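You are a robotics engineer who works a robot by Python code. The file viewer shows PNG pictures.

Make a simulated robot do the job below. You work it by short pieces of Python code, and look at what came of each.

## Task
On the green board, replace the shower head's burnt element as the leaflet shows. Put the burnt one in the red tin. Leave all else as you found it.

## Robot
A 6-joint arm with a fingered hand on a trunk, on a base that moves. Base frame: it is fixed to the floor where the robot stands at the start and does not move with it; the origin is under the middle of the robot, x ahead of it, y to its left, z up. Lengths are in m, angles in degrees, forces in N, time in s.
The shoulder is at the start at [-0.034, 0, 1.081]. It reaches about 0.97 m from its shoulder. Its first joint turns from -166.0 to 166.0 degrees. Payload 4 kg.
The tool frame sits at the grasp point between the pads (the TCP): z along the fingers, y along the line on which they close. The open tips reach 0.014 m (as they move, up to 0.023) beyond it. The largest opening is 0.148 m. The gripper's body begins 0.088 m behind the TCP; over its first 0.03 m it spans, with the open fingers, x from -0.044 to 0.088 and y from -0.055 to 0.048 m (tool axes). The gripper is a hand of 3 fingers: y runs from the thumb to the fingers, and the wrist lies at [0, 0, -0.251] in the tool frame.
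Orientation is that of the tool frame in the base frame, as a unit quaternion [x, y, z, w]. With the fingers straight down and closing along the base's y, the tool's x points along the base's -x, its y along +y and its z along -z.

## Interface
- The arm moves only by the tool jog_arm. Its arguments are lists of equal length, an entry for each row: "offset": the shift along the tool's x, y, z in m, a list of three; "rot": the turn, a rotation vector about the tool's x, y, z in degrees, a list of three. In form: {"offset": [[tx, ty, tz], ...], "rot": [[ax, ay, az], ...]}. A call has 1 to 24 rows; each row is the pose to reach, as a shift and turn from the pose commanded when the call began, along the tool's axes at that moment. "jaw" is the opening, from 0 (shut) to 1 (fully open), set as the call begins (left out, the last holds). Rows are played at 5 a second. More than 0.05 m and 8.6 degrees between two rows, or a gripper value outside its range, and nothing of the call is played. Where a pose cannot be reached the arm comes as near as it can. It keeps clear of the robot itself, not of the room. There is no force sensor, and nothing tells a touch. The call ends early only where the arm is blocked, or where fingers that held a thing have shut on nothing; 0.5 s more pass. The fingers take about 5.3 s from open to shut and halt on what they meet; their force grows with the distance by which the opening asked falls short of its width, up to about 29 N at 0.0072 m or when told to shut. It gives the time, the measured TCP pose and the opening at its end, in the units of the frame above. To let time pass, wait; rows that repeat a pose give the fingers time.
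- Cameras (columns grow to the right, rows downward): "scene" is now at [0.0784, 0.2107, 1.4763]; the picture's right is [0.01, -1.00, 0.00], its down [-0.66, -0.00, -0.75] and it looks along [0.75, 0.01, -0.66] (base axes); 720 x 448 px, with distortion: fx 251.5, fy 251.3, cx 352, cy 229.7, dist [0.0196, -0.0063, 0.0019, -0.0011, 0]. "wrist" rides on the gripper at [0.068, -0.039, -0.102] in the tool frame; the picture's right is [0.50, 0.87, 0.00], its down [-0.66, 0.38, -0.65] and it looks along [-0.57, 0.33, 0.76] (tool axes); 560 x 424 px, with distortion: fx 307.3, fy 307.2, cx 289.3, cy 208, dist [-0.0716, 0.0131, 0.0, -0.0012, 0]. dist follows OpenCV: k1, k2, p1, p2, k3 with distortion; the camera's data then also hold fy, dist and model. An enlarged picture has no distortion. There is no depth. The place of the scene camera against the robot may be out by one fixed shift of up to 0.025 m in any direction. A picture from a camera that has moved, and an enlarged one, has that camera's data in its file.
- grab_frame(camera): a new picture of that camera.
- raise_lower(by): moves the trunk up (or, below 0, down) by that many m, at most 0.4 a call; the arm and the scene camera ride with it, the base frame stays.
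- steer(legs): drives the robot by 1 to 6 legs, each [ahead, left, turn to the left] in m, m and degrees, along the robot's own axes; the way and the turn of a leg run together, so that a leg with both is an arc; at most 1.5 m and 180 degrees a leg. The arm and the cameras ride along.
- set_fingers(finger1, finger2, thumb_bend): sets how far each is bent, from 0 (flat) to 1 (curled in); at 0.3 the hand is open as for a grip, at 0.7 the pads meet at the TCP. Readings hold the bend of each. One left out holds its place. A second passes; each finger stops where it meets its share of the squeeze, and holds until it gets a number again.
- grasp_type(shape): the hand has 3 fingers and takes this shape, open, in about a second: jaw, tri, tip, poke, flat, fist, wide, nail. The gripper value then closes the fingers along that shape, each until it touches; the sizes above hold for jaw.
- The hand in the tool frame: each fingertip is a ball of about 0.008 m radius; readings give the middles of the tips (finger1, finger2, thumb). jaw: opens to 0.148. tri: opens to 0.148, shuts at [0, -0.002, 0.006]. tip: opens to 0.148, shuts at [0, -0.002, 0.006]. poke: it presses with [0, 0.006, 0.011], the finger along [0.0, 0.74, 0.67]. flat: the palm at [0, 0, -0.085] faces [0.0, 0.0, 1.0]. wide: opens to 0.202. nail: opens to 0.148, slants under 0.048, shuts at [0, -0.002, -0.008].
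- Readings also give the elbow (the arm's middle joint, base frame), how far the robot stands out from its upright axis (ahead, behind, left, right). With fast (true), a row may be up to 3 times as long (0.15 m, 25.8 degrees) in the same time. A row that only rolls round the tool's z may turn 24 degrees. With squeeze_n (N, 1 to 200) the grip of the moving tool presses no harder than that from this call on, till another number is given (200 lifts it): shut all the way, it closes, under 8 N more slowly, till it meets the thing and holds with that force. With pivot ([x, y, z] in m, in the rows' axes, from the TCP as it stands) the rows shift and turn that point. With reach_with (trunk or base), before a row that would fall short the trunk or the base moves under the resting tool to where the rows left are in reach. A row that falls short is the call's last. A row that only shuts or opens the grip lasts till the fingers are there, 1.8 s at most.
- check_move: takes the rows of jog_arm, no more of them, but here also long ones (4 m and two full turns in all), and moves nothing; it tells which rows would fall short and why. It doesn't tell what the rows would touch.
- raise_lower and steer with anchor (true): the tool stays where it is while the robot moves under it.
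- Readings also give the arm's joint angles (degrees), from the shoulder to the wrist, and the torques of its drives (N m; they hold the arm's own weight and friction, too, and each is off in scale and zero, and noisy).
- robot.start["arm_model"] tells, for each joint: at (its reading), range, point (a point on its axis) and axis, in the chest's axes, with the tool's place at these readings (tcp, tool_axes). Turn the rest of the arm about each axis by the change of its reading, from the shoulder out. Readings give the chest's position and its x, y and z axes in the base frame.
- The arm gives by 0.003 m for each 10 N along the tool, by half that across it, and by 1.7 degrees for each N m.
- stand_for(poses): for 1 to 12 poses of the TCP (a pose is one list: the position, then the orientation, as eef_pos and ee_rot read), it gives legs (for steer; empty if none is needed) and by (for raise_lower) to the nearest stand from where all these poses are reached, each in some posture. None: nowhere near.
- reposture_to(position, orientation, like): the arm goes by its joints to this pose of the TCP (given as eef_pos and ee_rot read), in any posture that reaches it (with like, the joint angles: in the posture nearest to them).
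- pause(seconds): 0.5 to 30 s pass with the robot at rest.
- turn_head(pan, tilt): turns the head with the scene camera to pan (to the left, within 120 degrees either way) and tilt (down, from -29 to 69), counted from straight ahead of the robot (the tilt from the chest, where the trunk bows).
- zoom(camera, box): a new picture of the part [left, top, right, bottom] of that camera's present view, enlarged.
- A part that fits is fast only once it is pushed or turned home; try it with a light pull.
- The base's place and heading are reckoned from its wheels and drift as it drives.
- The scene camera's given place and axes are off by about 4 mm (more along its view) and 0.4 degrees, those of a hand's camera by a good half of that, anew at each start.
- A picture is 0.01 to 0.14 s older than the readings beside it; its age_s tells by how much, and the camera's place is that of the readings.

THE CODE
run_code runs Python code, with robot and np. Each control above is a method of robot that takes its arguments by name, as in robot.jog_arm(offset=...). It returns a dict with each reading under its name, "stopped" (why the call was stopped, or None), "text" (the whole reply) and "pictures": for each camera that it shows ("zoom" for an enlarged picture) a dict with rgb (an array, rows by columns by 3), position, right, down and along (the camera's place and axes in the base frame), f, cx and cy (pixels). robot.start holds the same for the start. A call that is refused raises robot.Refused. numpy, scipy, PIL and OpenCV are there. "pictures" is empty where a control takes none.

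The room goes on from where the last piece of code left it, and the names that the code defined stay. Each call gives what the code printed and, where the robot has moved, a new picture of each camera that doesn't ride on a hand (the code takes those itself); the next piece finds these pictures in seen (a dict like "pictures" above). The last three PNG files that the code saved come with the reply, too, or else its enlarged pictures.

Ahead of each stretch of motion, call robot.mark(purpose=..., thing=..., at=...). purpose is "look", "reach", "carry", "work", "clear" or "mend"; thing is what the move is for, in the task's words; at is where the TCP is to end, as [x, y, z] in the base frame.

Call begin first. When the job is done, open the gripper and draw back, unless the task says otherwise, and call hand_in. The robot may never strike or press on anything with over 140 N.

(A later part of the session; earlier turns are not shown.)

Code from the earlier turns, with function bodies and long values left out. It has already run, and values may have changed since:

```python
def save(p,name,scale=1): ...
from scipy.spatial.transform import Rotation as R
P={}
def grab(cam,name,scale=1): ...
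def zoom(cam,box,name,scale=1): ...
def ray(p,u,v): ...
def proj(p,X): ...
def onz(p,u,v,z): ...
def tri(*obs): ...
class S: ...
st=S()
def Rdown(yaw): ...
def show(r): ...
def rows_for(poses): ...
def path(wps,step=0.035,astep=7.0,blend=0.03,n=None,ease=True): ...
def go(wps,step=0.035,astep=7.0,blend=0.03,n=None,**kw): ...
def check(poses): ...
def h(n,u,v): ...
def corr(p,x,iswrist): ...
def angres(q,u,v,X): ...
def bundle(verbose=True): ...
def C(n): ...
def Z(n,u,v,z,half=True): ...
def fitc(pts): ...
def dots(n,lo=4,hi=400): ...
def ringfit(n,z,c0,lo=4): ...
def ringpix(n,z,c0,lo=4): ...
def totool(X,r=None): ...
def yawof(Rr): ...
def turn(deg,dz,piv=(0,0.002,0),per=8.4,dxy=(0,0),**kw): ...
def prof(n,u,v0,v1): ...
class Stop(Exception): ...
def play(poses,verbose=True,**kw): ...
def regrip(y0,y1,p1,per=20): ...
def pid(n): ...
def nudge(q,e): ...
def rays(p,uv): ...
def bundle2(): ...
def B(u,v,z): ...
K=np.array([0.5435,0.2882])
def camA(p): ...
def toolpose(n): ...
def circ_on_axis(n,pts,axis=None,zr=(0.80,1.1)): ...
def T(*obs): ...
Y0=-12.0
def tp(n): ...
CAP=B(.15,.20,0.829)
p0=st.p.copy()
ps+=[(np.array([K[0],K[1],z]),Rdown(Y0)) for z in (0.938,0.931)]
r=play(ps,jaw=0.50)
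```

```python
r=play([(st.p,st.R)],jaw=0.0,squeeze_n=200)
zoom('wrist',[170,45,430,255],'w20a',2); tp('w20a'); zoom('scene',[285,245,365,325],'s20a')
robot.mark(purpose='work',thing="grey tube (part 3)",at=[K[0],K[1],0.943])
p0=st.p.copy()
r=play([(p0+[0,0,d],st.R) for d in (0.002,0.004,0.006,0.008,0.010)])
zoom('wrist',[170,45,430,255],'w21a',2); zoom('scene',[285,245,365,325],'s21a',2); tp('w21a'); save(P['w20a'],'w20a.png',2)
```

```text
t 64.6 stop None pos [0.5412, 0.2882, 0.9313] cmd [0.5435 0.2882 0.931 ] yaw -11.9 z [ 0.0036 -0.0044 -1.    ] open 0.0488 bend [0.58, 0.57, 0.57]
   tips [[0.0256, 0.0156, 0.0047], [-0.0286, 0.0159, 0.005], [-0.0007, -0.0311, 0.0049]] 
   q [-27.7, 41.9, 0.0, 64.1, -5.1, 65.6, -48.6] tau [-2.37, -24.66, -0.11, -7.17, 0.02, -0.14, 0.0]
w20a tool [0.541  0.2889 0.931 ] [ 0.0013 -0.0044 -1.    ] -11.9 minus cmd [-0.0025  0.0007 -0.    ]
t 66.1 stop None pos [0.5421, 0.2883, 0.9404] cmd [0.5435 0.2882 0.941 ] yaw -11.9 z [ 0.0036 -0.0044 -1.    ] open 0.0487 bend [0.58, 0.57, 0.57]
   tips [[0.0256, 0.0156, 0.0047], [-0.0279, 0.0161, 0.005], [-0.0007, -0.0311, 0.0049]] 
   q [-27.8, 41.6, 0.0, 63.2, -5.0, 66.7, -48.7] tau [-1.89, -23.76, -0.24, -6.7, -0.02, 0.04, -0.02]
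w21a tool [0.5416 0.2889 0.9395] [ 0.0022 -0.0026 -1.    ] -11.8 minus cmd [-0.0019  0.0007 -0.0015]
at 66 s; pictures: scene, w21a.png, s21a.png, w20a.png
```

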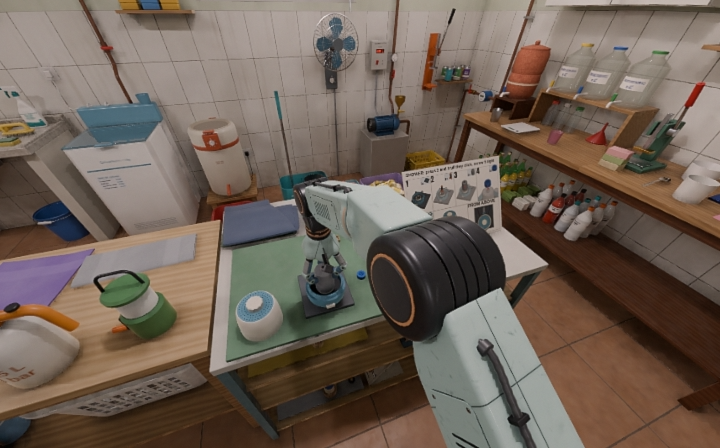

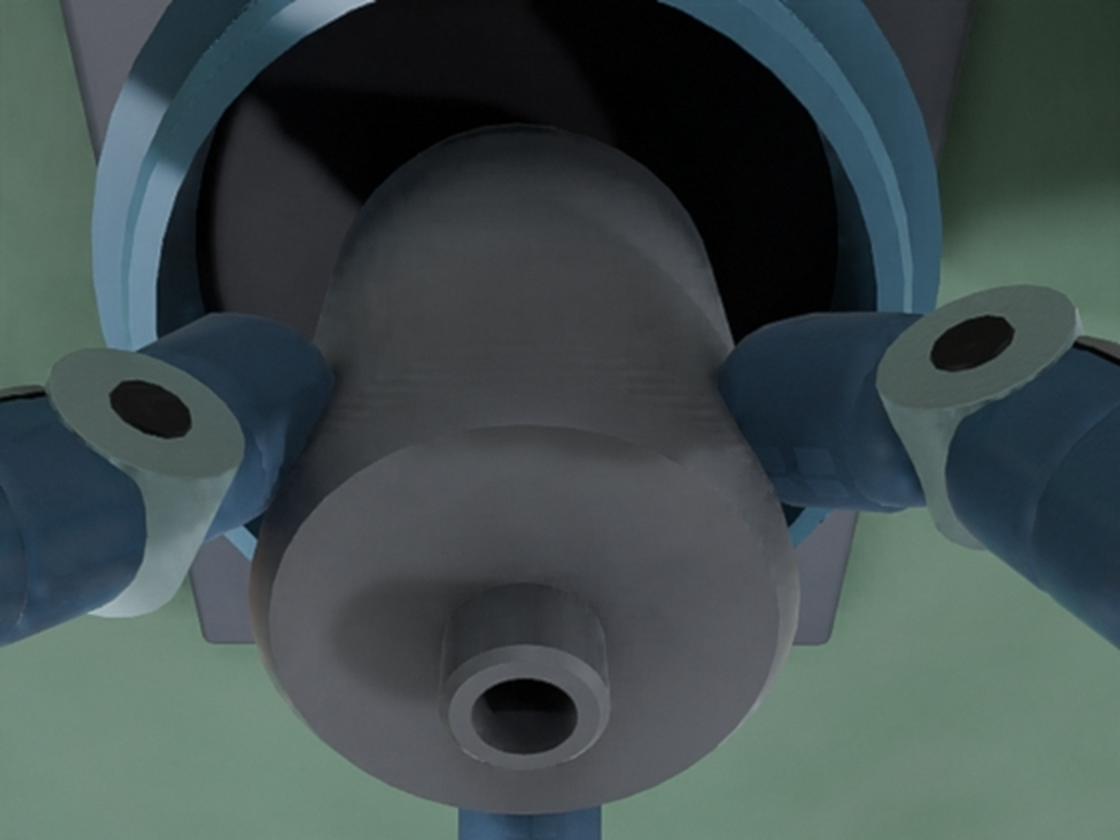

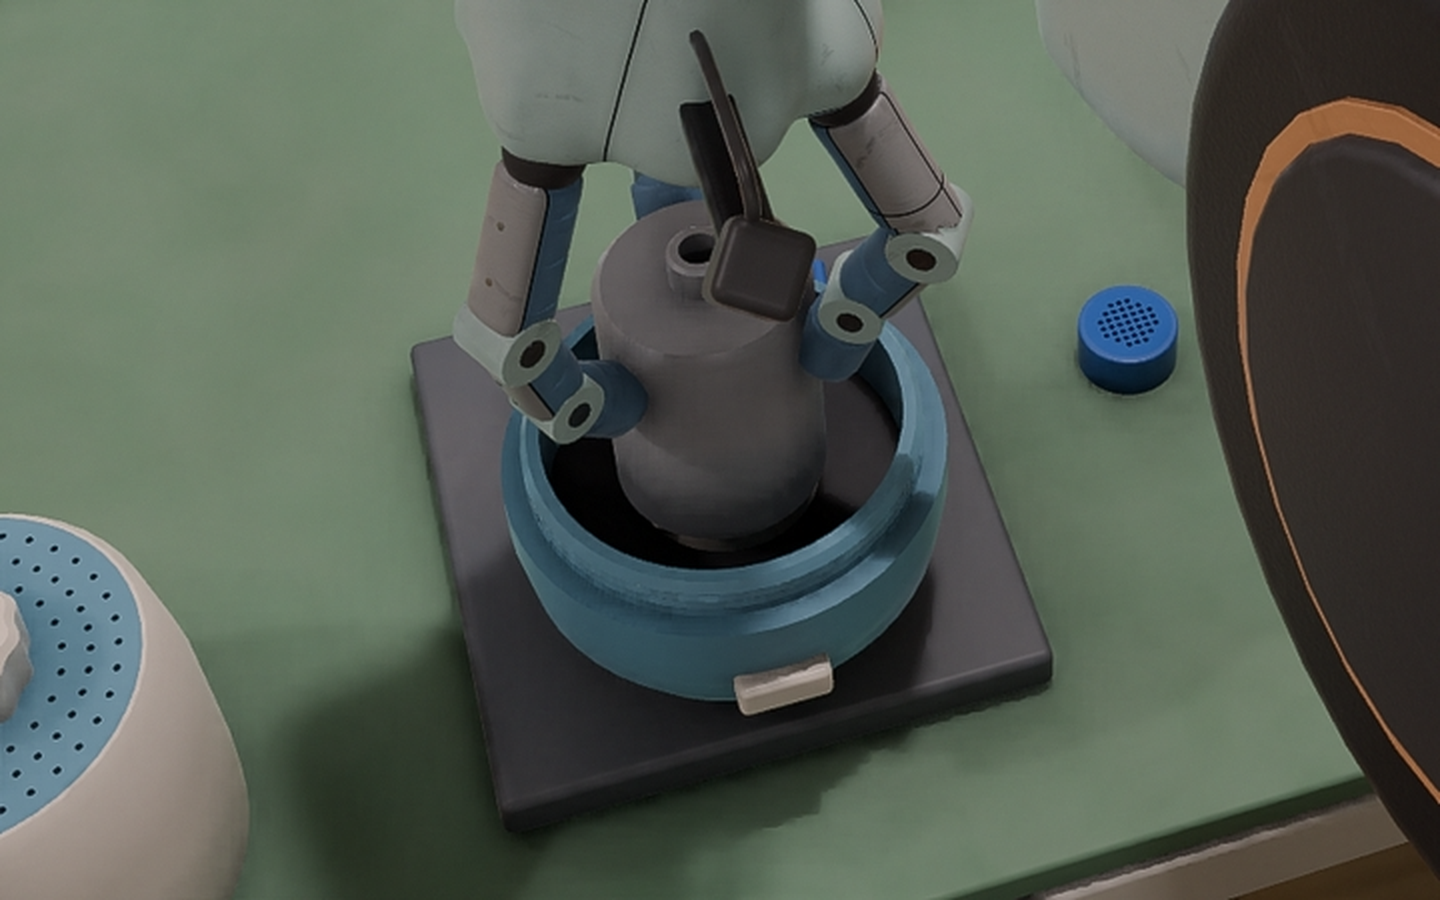

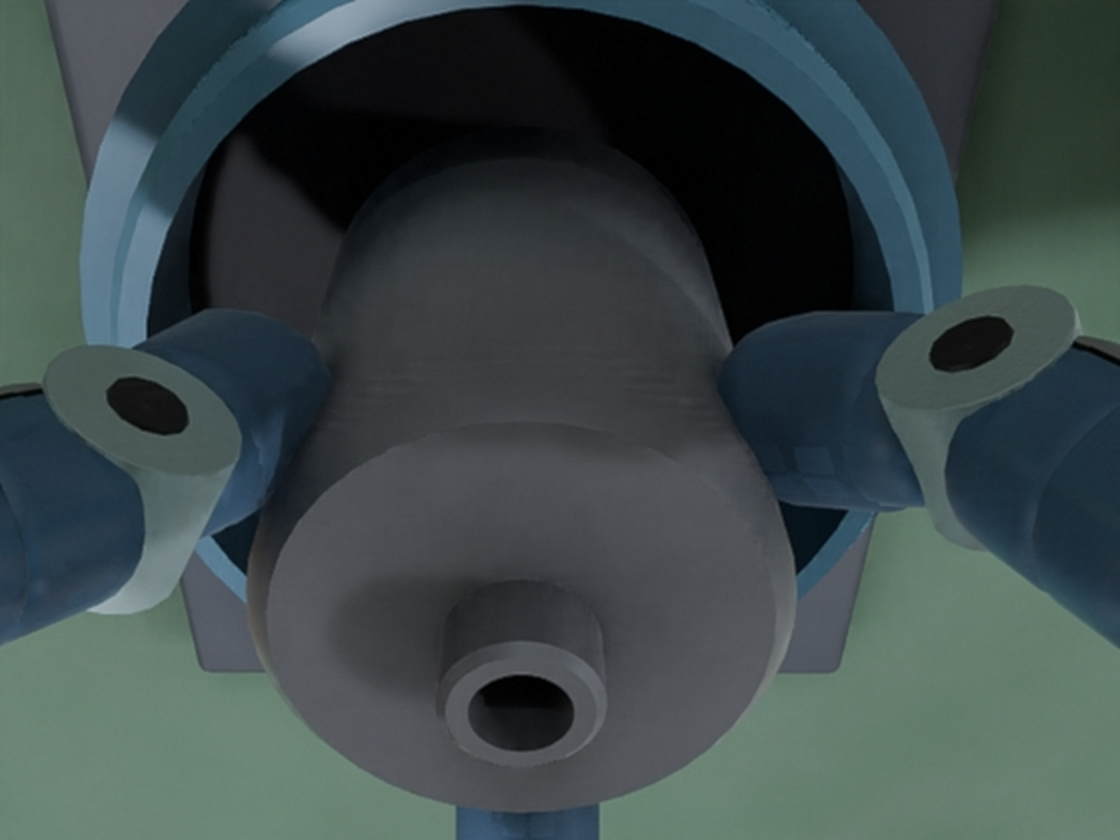

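```python
print('tube bot w',circ_on_axis('w21a',[(360,205),(420,152),(520,125),(620,146),(690,215)]))
print('tube bot s',circ_on_axis('s21a',[(622,487),(660,526),(720,540),(780,522),(822,468)]))
print('tube top w',circ_on_axis('w21a',[(271,620),(525,425),(780,620),(340,495),(700,485)]))
TUB=B(.045,.207,0.872)
robot.mark(purpose='carry',thing="grey tube (part 3)",at=list(TUB))
p0=st.p.copy()
ps=path([([p0[0],p0[1],1.035],Rdown(Y0)),([TUB[0],TUB[1]+0.01,1.025],Rdown(Y0)),([TUB[0],TUB[1],0.97],Rdown(Y0)),([TUB[0],TUB[1],0.89],Rdown(Y0))],step=0.028,blend=0.025)
ps+=[(np.array([TUB[0],TUB[1],z]),Rdown(Y0)) for z in (0.881,0.876,0.873)]
print(len(ps))
r=play(ps)
grab('wrist','w22',2);zoom('wrist',[170,45,430,255],'w22a',2); zoom('scene',[290,240,400,330],'s22a',2); tp('w22a');zoom('scene',[303,265,353,310],'s22b',2)
```

```text
tube bot w z 0.8795 c [0.5434 0.2884] r 0.0280 e 0.0002
tube bot s z 0.8810 c [0.5435 0.2891] r 0.0271 e 0.0003
tube top w z 0.9510 c [0.5433 0.2886] r 0.0249 e 0.0004
17
t 70.0 stop None pos [0.528, 0.1521, 0.8729] cmd [0.5293 0.1519 0.873 ] yaw -11.9 z [ 0.0036 -0.0044 -1.    ] open 0.0487 bend [0.59, 0.57, 0.57]
   tips [[0.0256, 0.0156, 0.0047], [-0.0287, 0.016, 0.0051], [-0.0007, -0.0311, 0.0049]] 
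   q [-15.6, 36.2, 0.0, 84.7, -3.5, 49.8, -60.5] tau [-1.13, -21.98, -0.18, -5.83, -0.01, -0.07, -0.04]
w22a tool [0.5298 0.152  0.872 ] [ 0.0018 -0.0031 -1.    ] -11.93 minus cmd [ 0.0005  0.0001 -0.001 ]
at 70 s; pictures: scene, w22a.png, s22a.png, s22b.png
```

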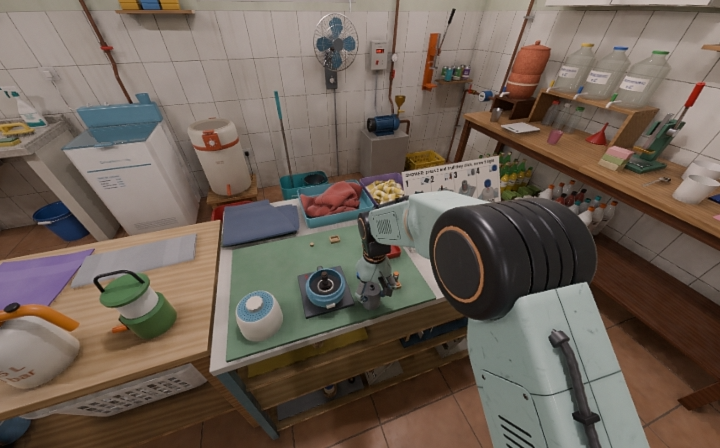

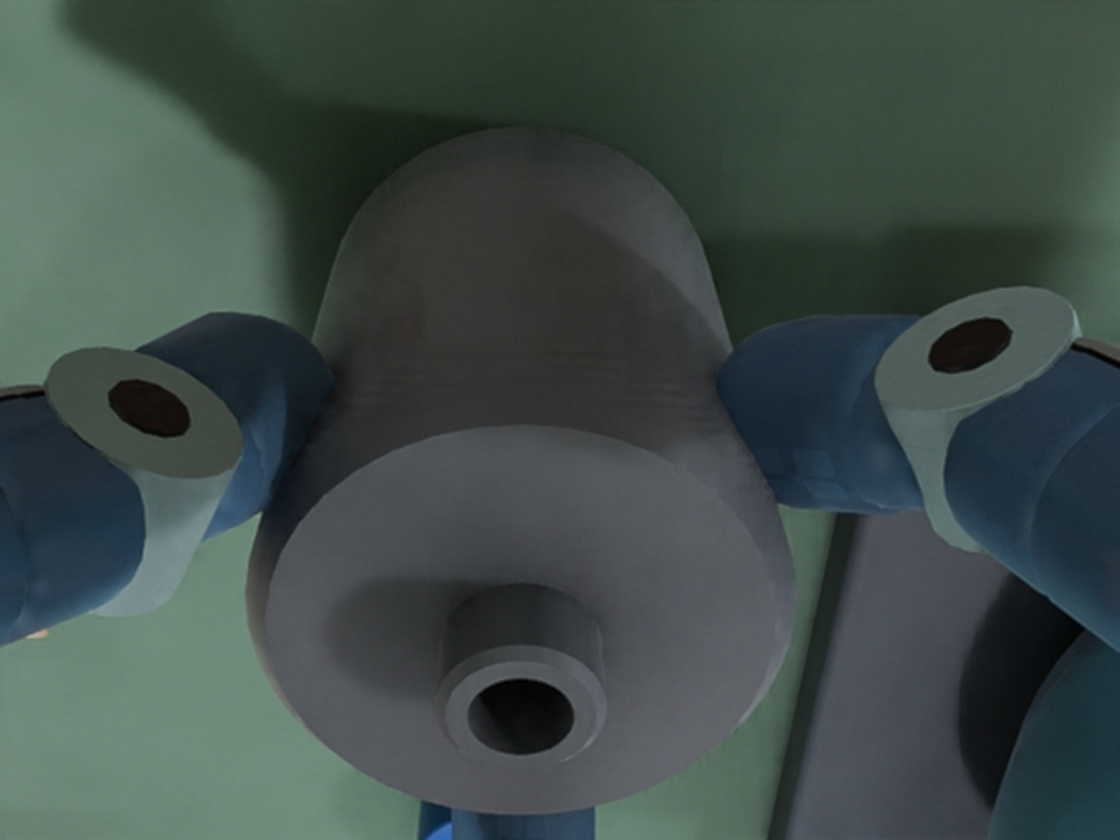

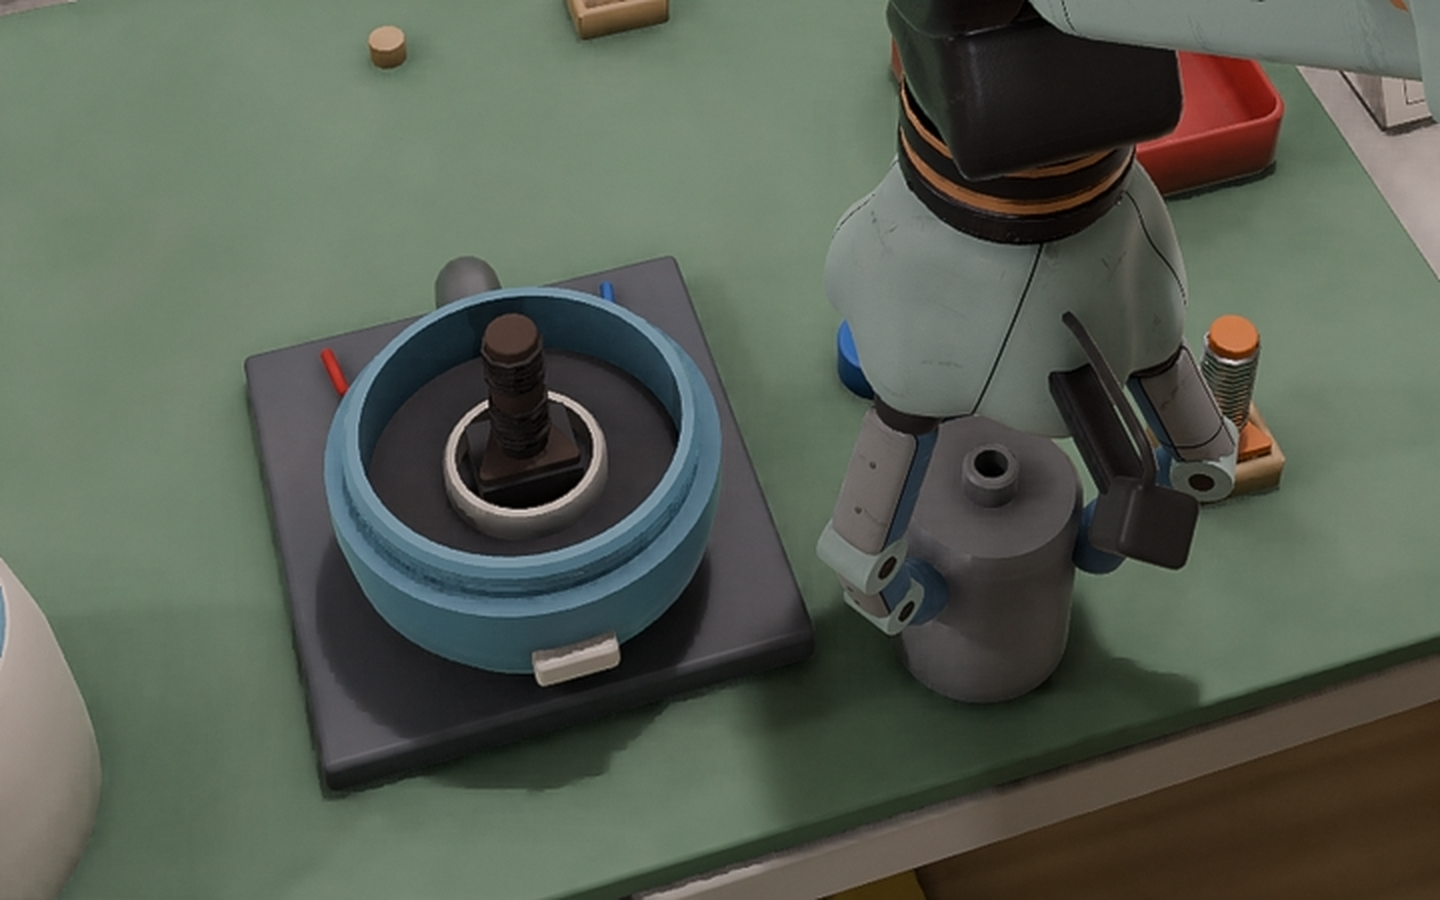

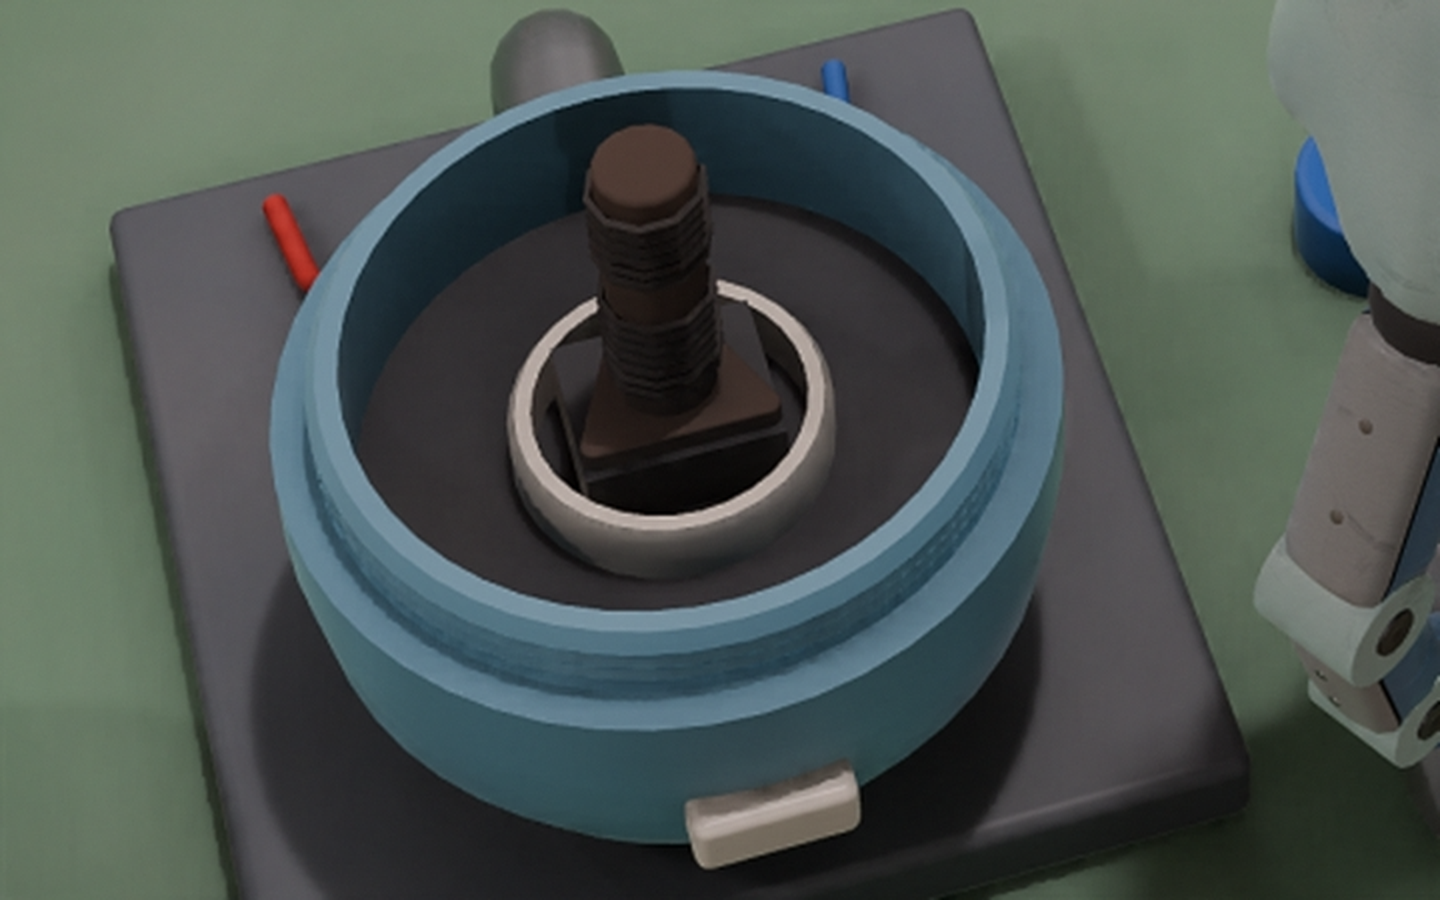

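```python
r=play([(st.p-[0,0,0.0012],st.R)],verbose=False); print(r['joint torques'])
TUBPOSE=(st.p.copy(),st.R)
robot.mark(purpose='clear',thing="grey tube (part 3)",at=[TUB[0],TUB[1],0.96])
r=play([(st.p,st.R)],jaw=0.46)
assert r['opening']>0.062
zoom('wrist',[170,45,430,255],'w23a'); tp('w23a')
robot.mark(purpose='reach',thing="burnt element",at=[K[0],K[1],0.925])
r=go([([TUB[0],TUB[1],0.975],Rdown(Y0)),([K[0],K[1],0.975],Rdown(Y0))],step=0.03,blend=0.045,jaw=0.46)
grab('wrist','w24',2);zoom('wrist',[225,50,365,210],'w24a',2); tp('w24a');zoom('scene',[290,240,400,330],'s24a',2)
```

```text
[-1.17, -22.38, -0.24, -5.86, -0.02, -0.01, -0.03]
t 71.5 stop None pos [0.5282, 0.1531, 0.8708] cmd [0.5293 0.1519 0.8718] yaw -11.9 z [ 0.0036 -0.0044 -1.    ] open 0.0688 bend [0.52, 0.52, 0.51]
   tips [[0.0353, 0.0205, 0.0051], [-0.0364, 0.0217, 0.0062], [0.0001, -0.0427, 0.0057]] 
   q [-15.6, 36.4, 0.0, 84.7, -3.5, 49.7, -60.5] tau [-1.19, -21.97, -0.22, -5.86, -0.01, 0.05, -0.04]
w23a tool [0.5298 0.1529 0.8714] [ 0.0028 -0.0026 -1.    ] -11.95 minus cmd [ 0.0005  0.001  -0.0004]
t 73.8 stop None pos [0.5434, 0.2892, 0.976] cmd [0.5435 0.2882 0.975 ] yaw -11.9 z [ 0.0036 -0.0044 -1.    ] open 0.0688 bend [0.52, 0.52, 0.51]
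   tips [[0.0353, 0.0205, 0.0051], [-0.0364, 0.0217, 0.0062], [0.0001, -0.0427, 0.0057]] 
   q [-27.9, 40.0, 0.0, 60.3, -4.9, 71.3, -48.9] tau [-2.18, -24.02, -0.11, -6.67, 0.06, 0.0, 0.02]
w24a tool [0.5431 0.2879 0.9746] [ 0.0022 -0.0046 -1.    ] -11.94 minus cmd [-0.0004 -0.0003 -0.0004]
at 74 s; pictures: scene, w24.png, w24a.png, s24a.png
```

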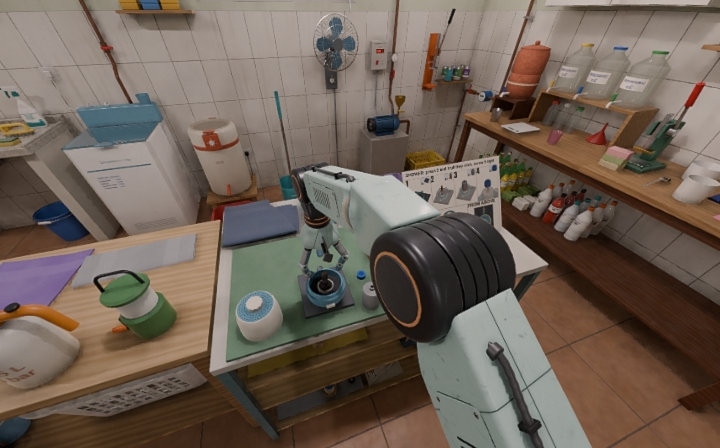

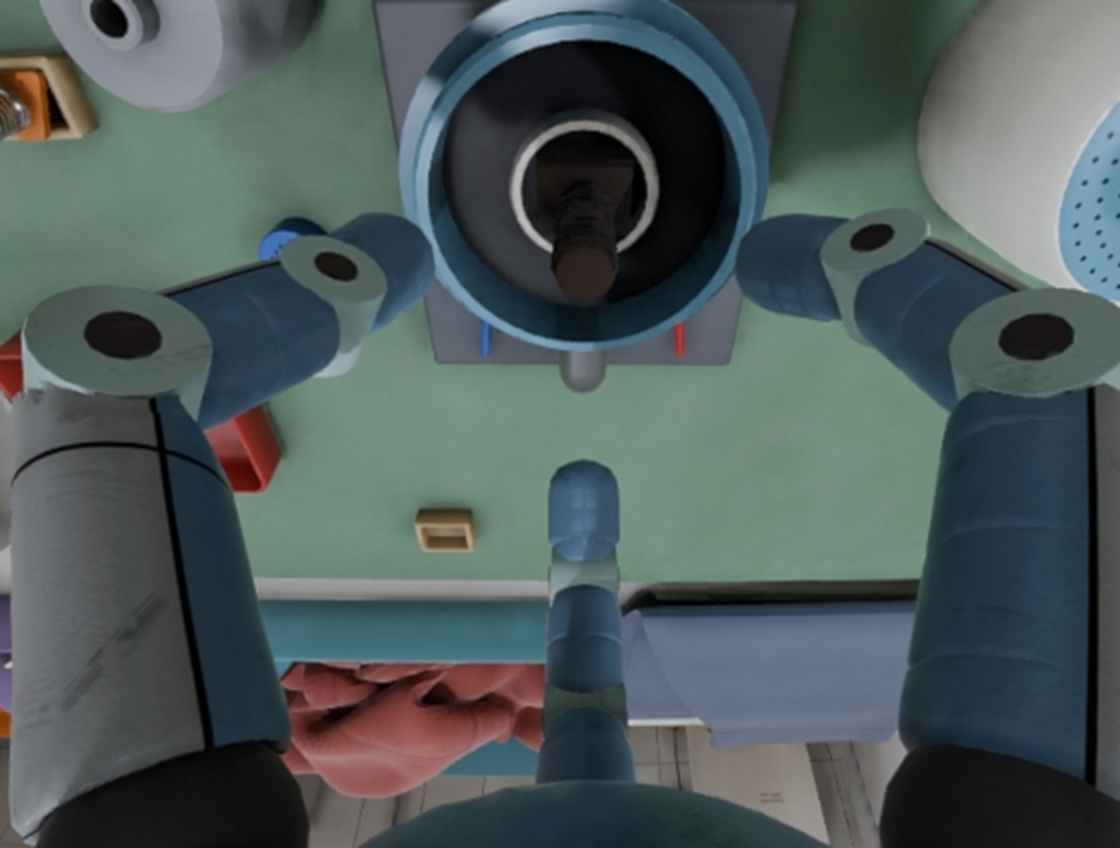

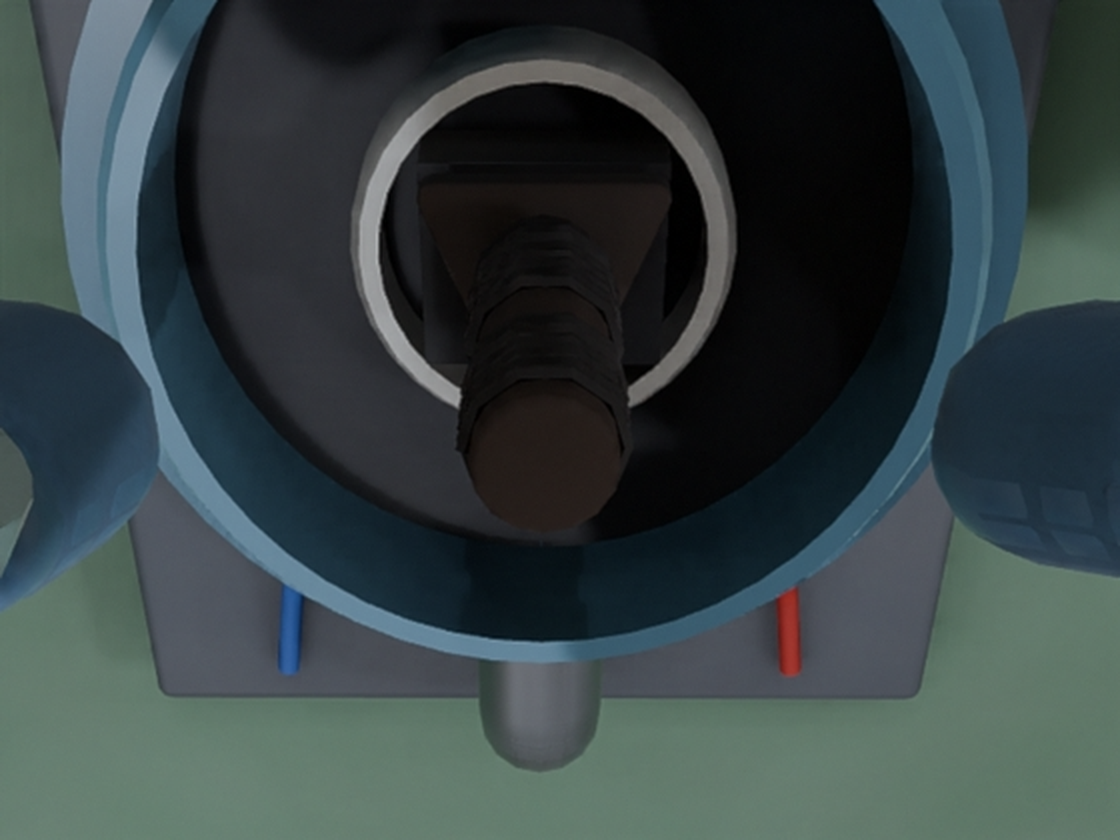

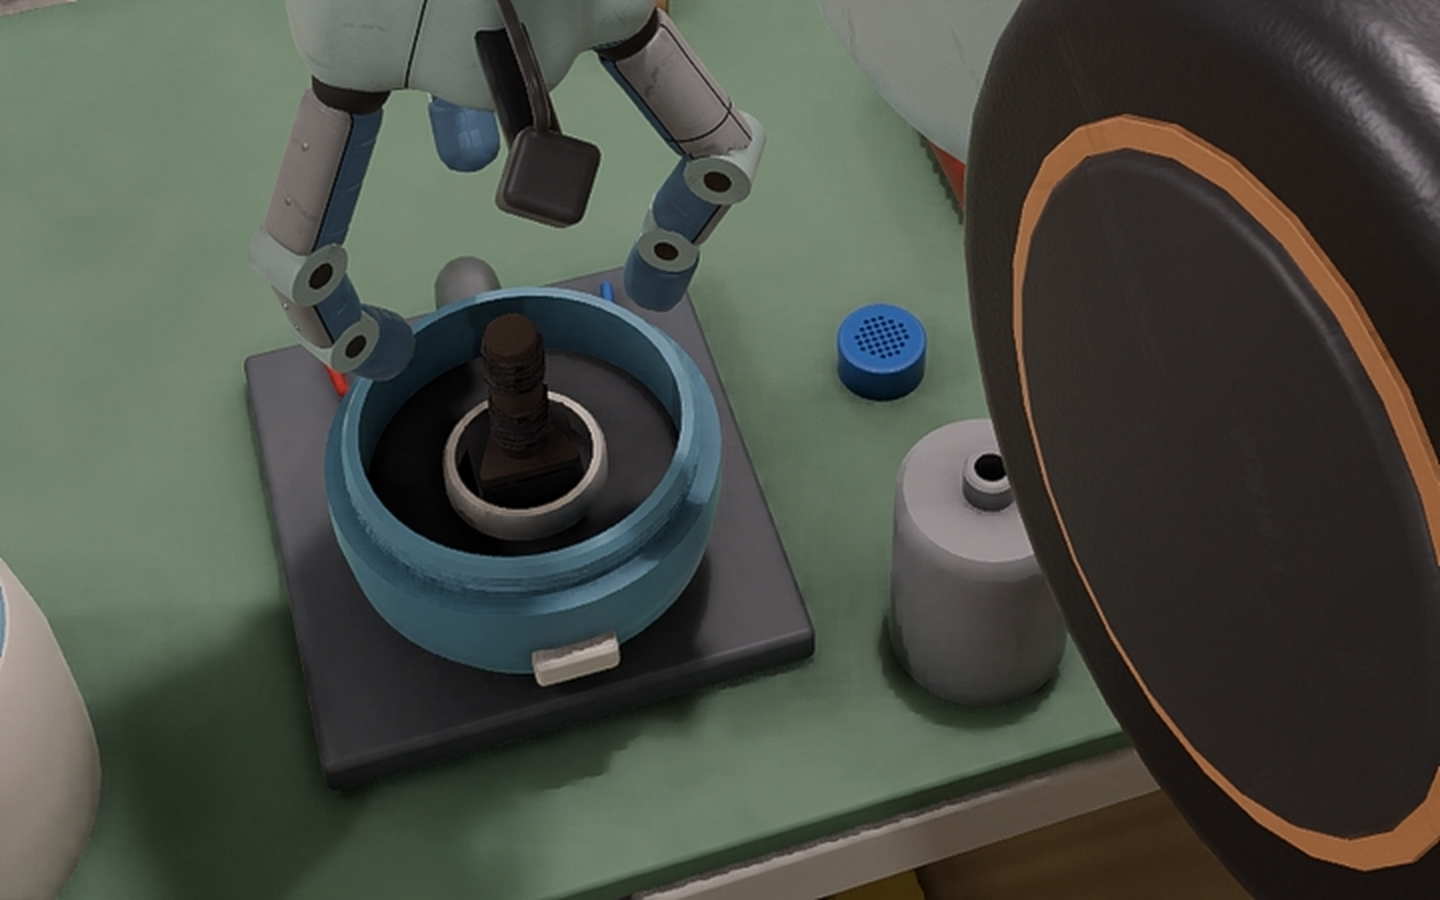

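```python
def gam(n,g=0.5,scale=2):
    a=(P[n]['rgb'].astype(float)/255)**g*255; save({'rgb':a},n+'.png',scale)
zoom('wrist',[250,50,340,160],'w24b'); gam('w24b')
print('top',T(('s22b',645,168),('w24a',545,463)))
print('fl L',T(('s22b',582,453),('w24a',670,186)),'R',T(('s22b',781,405),('w24a',419,186)))
print('ring in w',circ_on_axis('w24a',[(379,240),(543,83),(707,240),(430,366),(660,366)]))
print('ring in s',circ_on_axis('s22b',[(531,415),(668,516),(807,395),(575,490),(770,471)]))
print('dia',np.linalg.norm(Z('w24a',457,440,0.925)-Z('w24a',632,440,0.925)),np.linalg.norm(Z('w24a',467,463,0.93)-Z('w24a',624,463,0.93)))
print('new top',T(('s1b',747,298),('w1a',563,686)), 'fl L',T(('s1b',643,596),('w1a',662,306)),'R',T(('s1b',832,547),('w1a',408,302)))
print('tin corner',T(('s1c',925,612),('w1b',498,348),('w17',365,547)))
tin=np.array([Z('s1c',u,v,0.841) for u,v in [(808,394),(1148,320),(1280,530),(915,617)]]); print(tin,tin.mean(0))
TIN=tin.mean(0)
def Rtilt(yaw,tilt,az):
    ax=np.array([np.sin(np.radians(az)),-np.cos(np.radians(az)),0])
    return R.from_rotvec(ax*np.radians(tilt))*Rdown(yaw)
for t in (10,15,20,25,30,45,60):
    print(t,Rtilt(Y0,t,10).as_matrix()[:,2]); check([([TIN[0]-0.02,TIN[1],0.87],Rtilt(Y0,t,10))])
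```

```text
top (array([0.5406, 0.287 , 0.9382]), [0.0004, 0.0004])
fl L (array([0.5265, 0.2978, 0.8916]), [0.0008, 0.0008]) R (array([0.5352, 0.2702, 0.8918]), [0.0004, 0.0004])
ring in w z 0.8785 c [0.5437 0.2876] r 0.0207 e 0.0002
ring in s z 0.8815 c [0.5436 0.2882] r 0.0203 e 0.0002
dia 0.018210638152757502 0.015960849981600595
new top (array([0.5947, 0.0717, 0.8754]), [0.0002, 0.0002]) fl L (array([0.581 , 0.0827, 0.8263]), [0.0005, 0.0005]) R (array([0.5898, 0.0545, 0.8266]), [0.0007, 0.0007])
tin corner (array([0.6883, 0.1405, 0.8411]), [0.0003, 0.0003, 0.0003])
[[0.7808 0.1722 0.841 ]
 [0.8165 0.0613 0.841 ]
 [0.7221 0.0321 0.841 ]
 [0.6861 0.1434 0.841 ]] [0.7514 0.1022 0.841 ]
10 [ 0.171   0.0302 -0.9848]
would fall short: row 1 (row 1: the arm is stretched; short by 0.014 m and 0.0 degrees; the last pose is in reach with the trunk moved by 0.05 m; with reach_with the robot looks for a place from which the rows are in reach)
fingertips at the last pose, as now bent (base frame): [[0.702, 0.131, 0.861], [0.772, 0.116, 0.871], [0.724, 0.062, 0.861]]
15 [ 0.2549  0.0449 -0.9659]
every row is in reach
fingertips at the last pose, as now bent (base frame): [[0.703, 0.131, 0.859], [0.771, 0.116, 0.875], [0.725, 0.062, 0.86]]
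20 [ 0.3368  0.0594 -0.9397]
every row is in reach
fingertips at the last pose, as now bent (base frame): [[0.704, 0.131, 0.857], [0.771, 0.115, 0.879], [0.726, 0.062, 0.859]]
25 [ 0.4162  0.0734 -0.9063]
every row is in reach
fingertips at the last pose, as now bent (base frame): [[0.705, 0.131, 0.855], [0.77, 0.115, 0.882], [0.727, 0.062, 0.858]]
30 [ 0.4924  0.0868 -0.866 ]
every row is in reach
fingertips at the last pose, as now bent (base frame): [[0.707, 0.131, 0.853], [0.769, 0.115, 0.886], [0.728, 0.062, 0.857]]
45 [ 0.6964  0.1228 -0.7071]
would fall short: row 1 (row 1: the arm can't take that pose from this posture; short by 0.009 m and 1.0 degrees; another posture of the arm reaches the last pose; with reach_with the robot looks for a place from which the rows are in reach)
fingertips at the last pose, as now bent (base frame): [[0.712, 0.132, 0.848], [0.764, 0.114, 0.895], [0.732, 0.063, 0.855]]
60 [ 0.8529  0.1504 -0.5   ]
would fall short: row 1 (row 1: the arm can't take that pose from this posture; short by 0.088 m and 18.0 degrees; another posture of the arm reaches the last pose; with reach_with the robot looks for a place from which the rows are in reach)
fingertips at the last pose, as now bent (base frame): [[0.718, 0.133, 0.845], [0.756, 0.113, 0.903], [0.736, 0.064, 0.853]]
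at 74 s; pictures: scene, w24b.png
```

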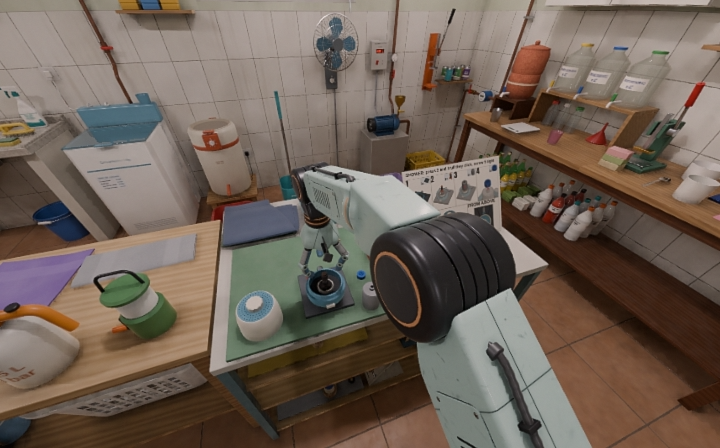

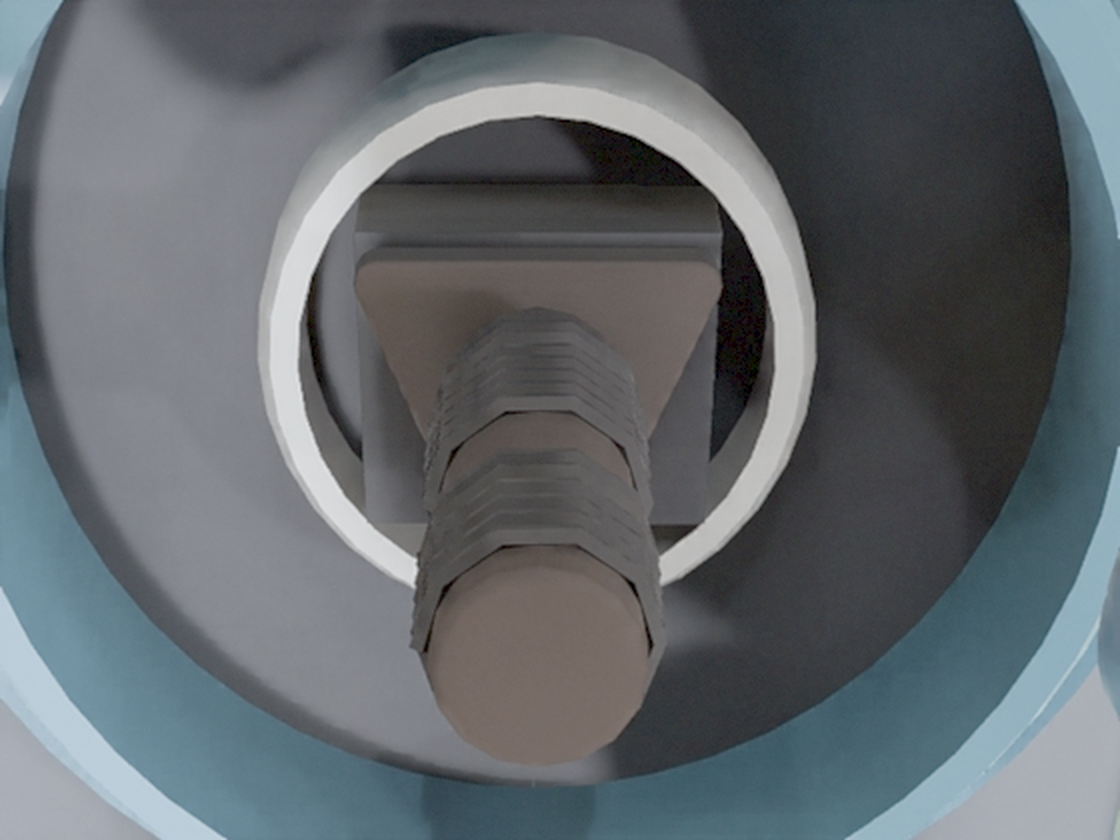

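```python
EL=np.array([0.5406,0.2871]); RT=Rtilt(Y0,14,12); zt=RT.as_matrix()[:,2]
g=np.r_[EL,0.925]-0.0055*zt
TP=np.array([0.730,0.103])
check([(g,RT),(g+[0,0,0.06],RT),([0.70,0.12,0.95],RT),([TP[0],TP[1],0.92],RT),([TP[0],TP[1],0.868],RT)])
ps=path([(g+[0,0,0.0005],RT)],step=0.011)
r=play(ps,jaw=0.24)
r=play([(st.p,st.R)],jaw=0.0)
zoom('wrist',[215,60,375,240],'w25a',2); gam('w25a',0.6); tp('w25a');zoom('scene',[295,250,355,315],'s25a',2)
```

```text
every row is in reach
fingertips at the last pose, as now bent (base frame): [[0.701, 0.131, 0.857], [0.77, 0.116, 0.872], [0.724, 0.062, 0.858]]
t 75.5 stop None pos [0.5387, 0.2871, 0.9311] cmd [0.5393 0.2868 0.9308] yaw -11.3 z [ 0.239   0.0529 -0.9696] open 0.0359 bend [0.61, 0.6, 0.6]
   tips [[0.0217, 0.0124, 0.0044], [-0.0225, 0.0137, 0.0064], [0.0012, -0.0256, 0.0054]] 
   q [-29.2, 32.8, 0.0, 83.2, -12.5, 42.6, -41.5] tau [-2.33, -22.11, -0.23, -6.17, -0.13, -0.32, 0.01]
t 77.3 stop None pos [0.539, 0.2876, 0.9311] cmd [0.5393 0.2868 0.9308] yaw -11.3 z [ 0.2369  0.0511 -0.9702] open 0.0145 bend [0.69, 0.65, 0.67]
   tips [[0.0101, 0.0057, 0.0044], [-0.0151, 0.0088, 0.0056], [-0.0001, -0.0125, 0.005]] 
   q [-29.2, 32.8, 0.0, 83.3, -12.5, 42.7, -41.5] tau [-1.8, -23.28, -0.26, -8.0, -0.15, -0.76, -0.01]
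w25a tool [0.5396 0.2864 0.9302] [ 0.2346  0.052  -0.9707] -11.39 minus cmd [ 0.0003 -0.0004 -0.0007]
at 77 s; pictures: scene, w25a.png, s25a.png
```

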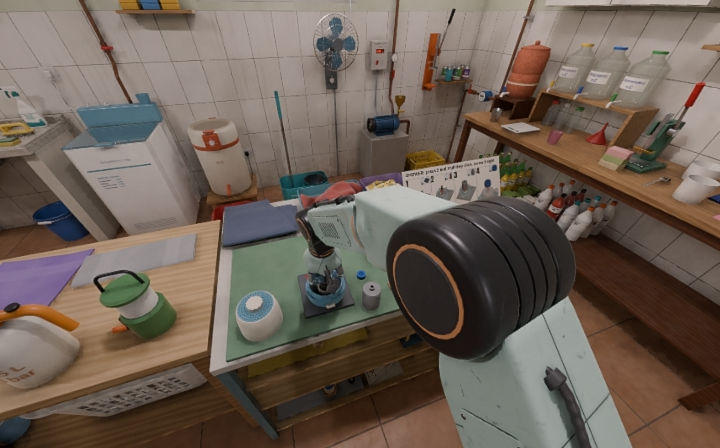

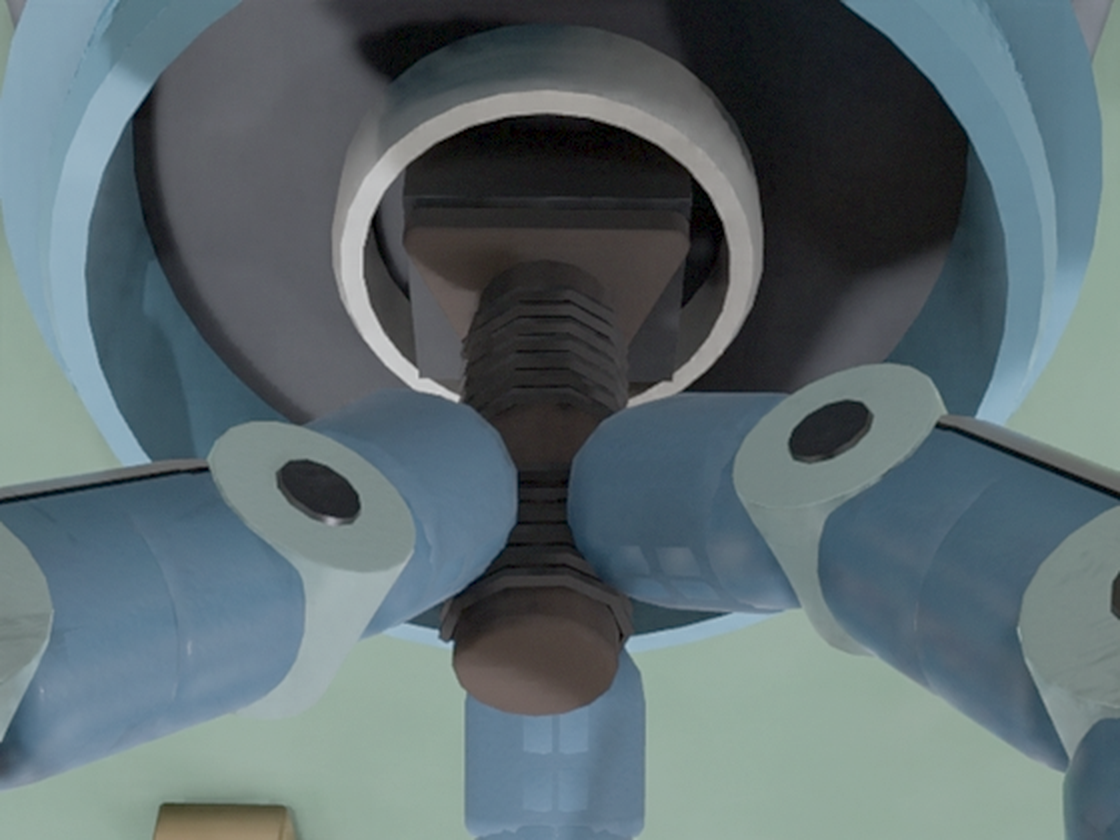

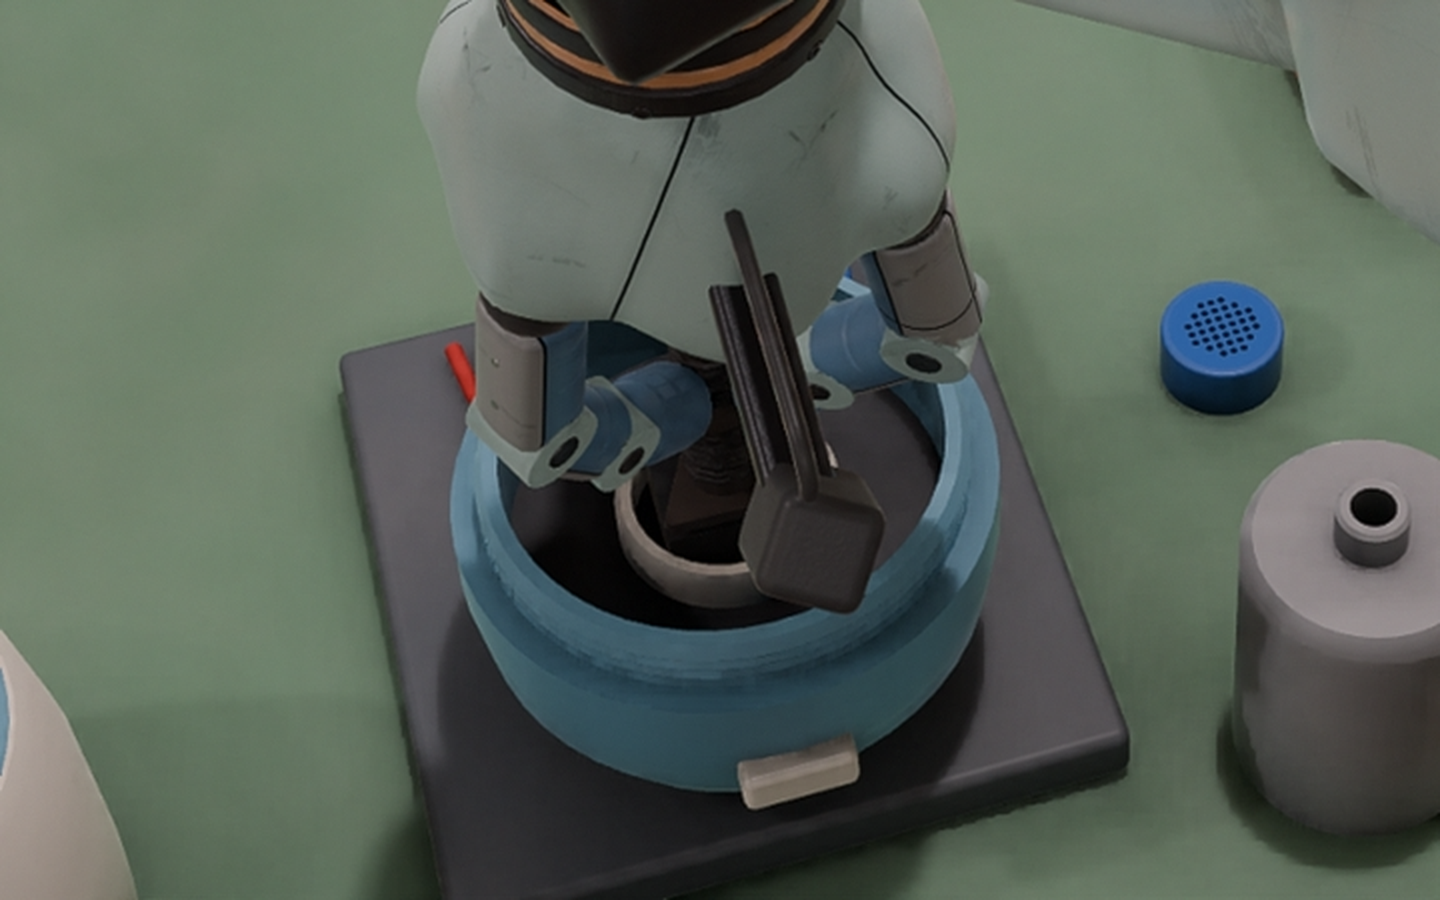

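```python
robot.mark(purpose='work',thing="burnt element",at=list(st.p+[0,0,0.045]))
p0=st.p.copy()
r=play([(p0+[0,0,d],st.R) for d in (0.002,0.004,0.006,0.008,0.011,0.015,0.022,0.032,0.042)])
zoom('wrist',[215,60,375,240],'w26a',2); gam('w26a',0.6); tp('w26a');zoom('scene',[295,250,355,315],'s26a',2); gam('s26a',0.6); grab('wrist','w26',2)
```

```text
t 79.6 stop None pos [0.5396, 0.2862, 0.9739] cmd [0.5393 0.2868 0.9728] yaw -11.3 z [ 0.239   0.0529 -0.9696] open 0.0151 bend [0.7, 0.65, 0.67]
   tips [[0.0095, 0.0057, 0.0039], [-0.0148, 0.0076, 0.0045], [-0.0001, -0.0125, 0.005]] 
   q [-29.4, 29.8, 0.0, 81.2, -11.6, 47.6, -42.6] tau [-1.78, -20.97, -0.16, -6.91, -0.05, -0.17, -0.07]
w26a tool [0.54   0.2866 0.9729] [ 0.2382  0.0524 -0.9698] -11.26 minus cmd [ 0.0007 -0.0003  0.0001]
at 80 s; pictures: scene, w26a.png, s26a.png, w26.png
```

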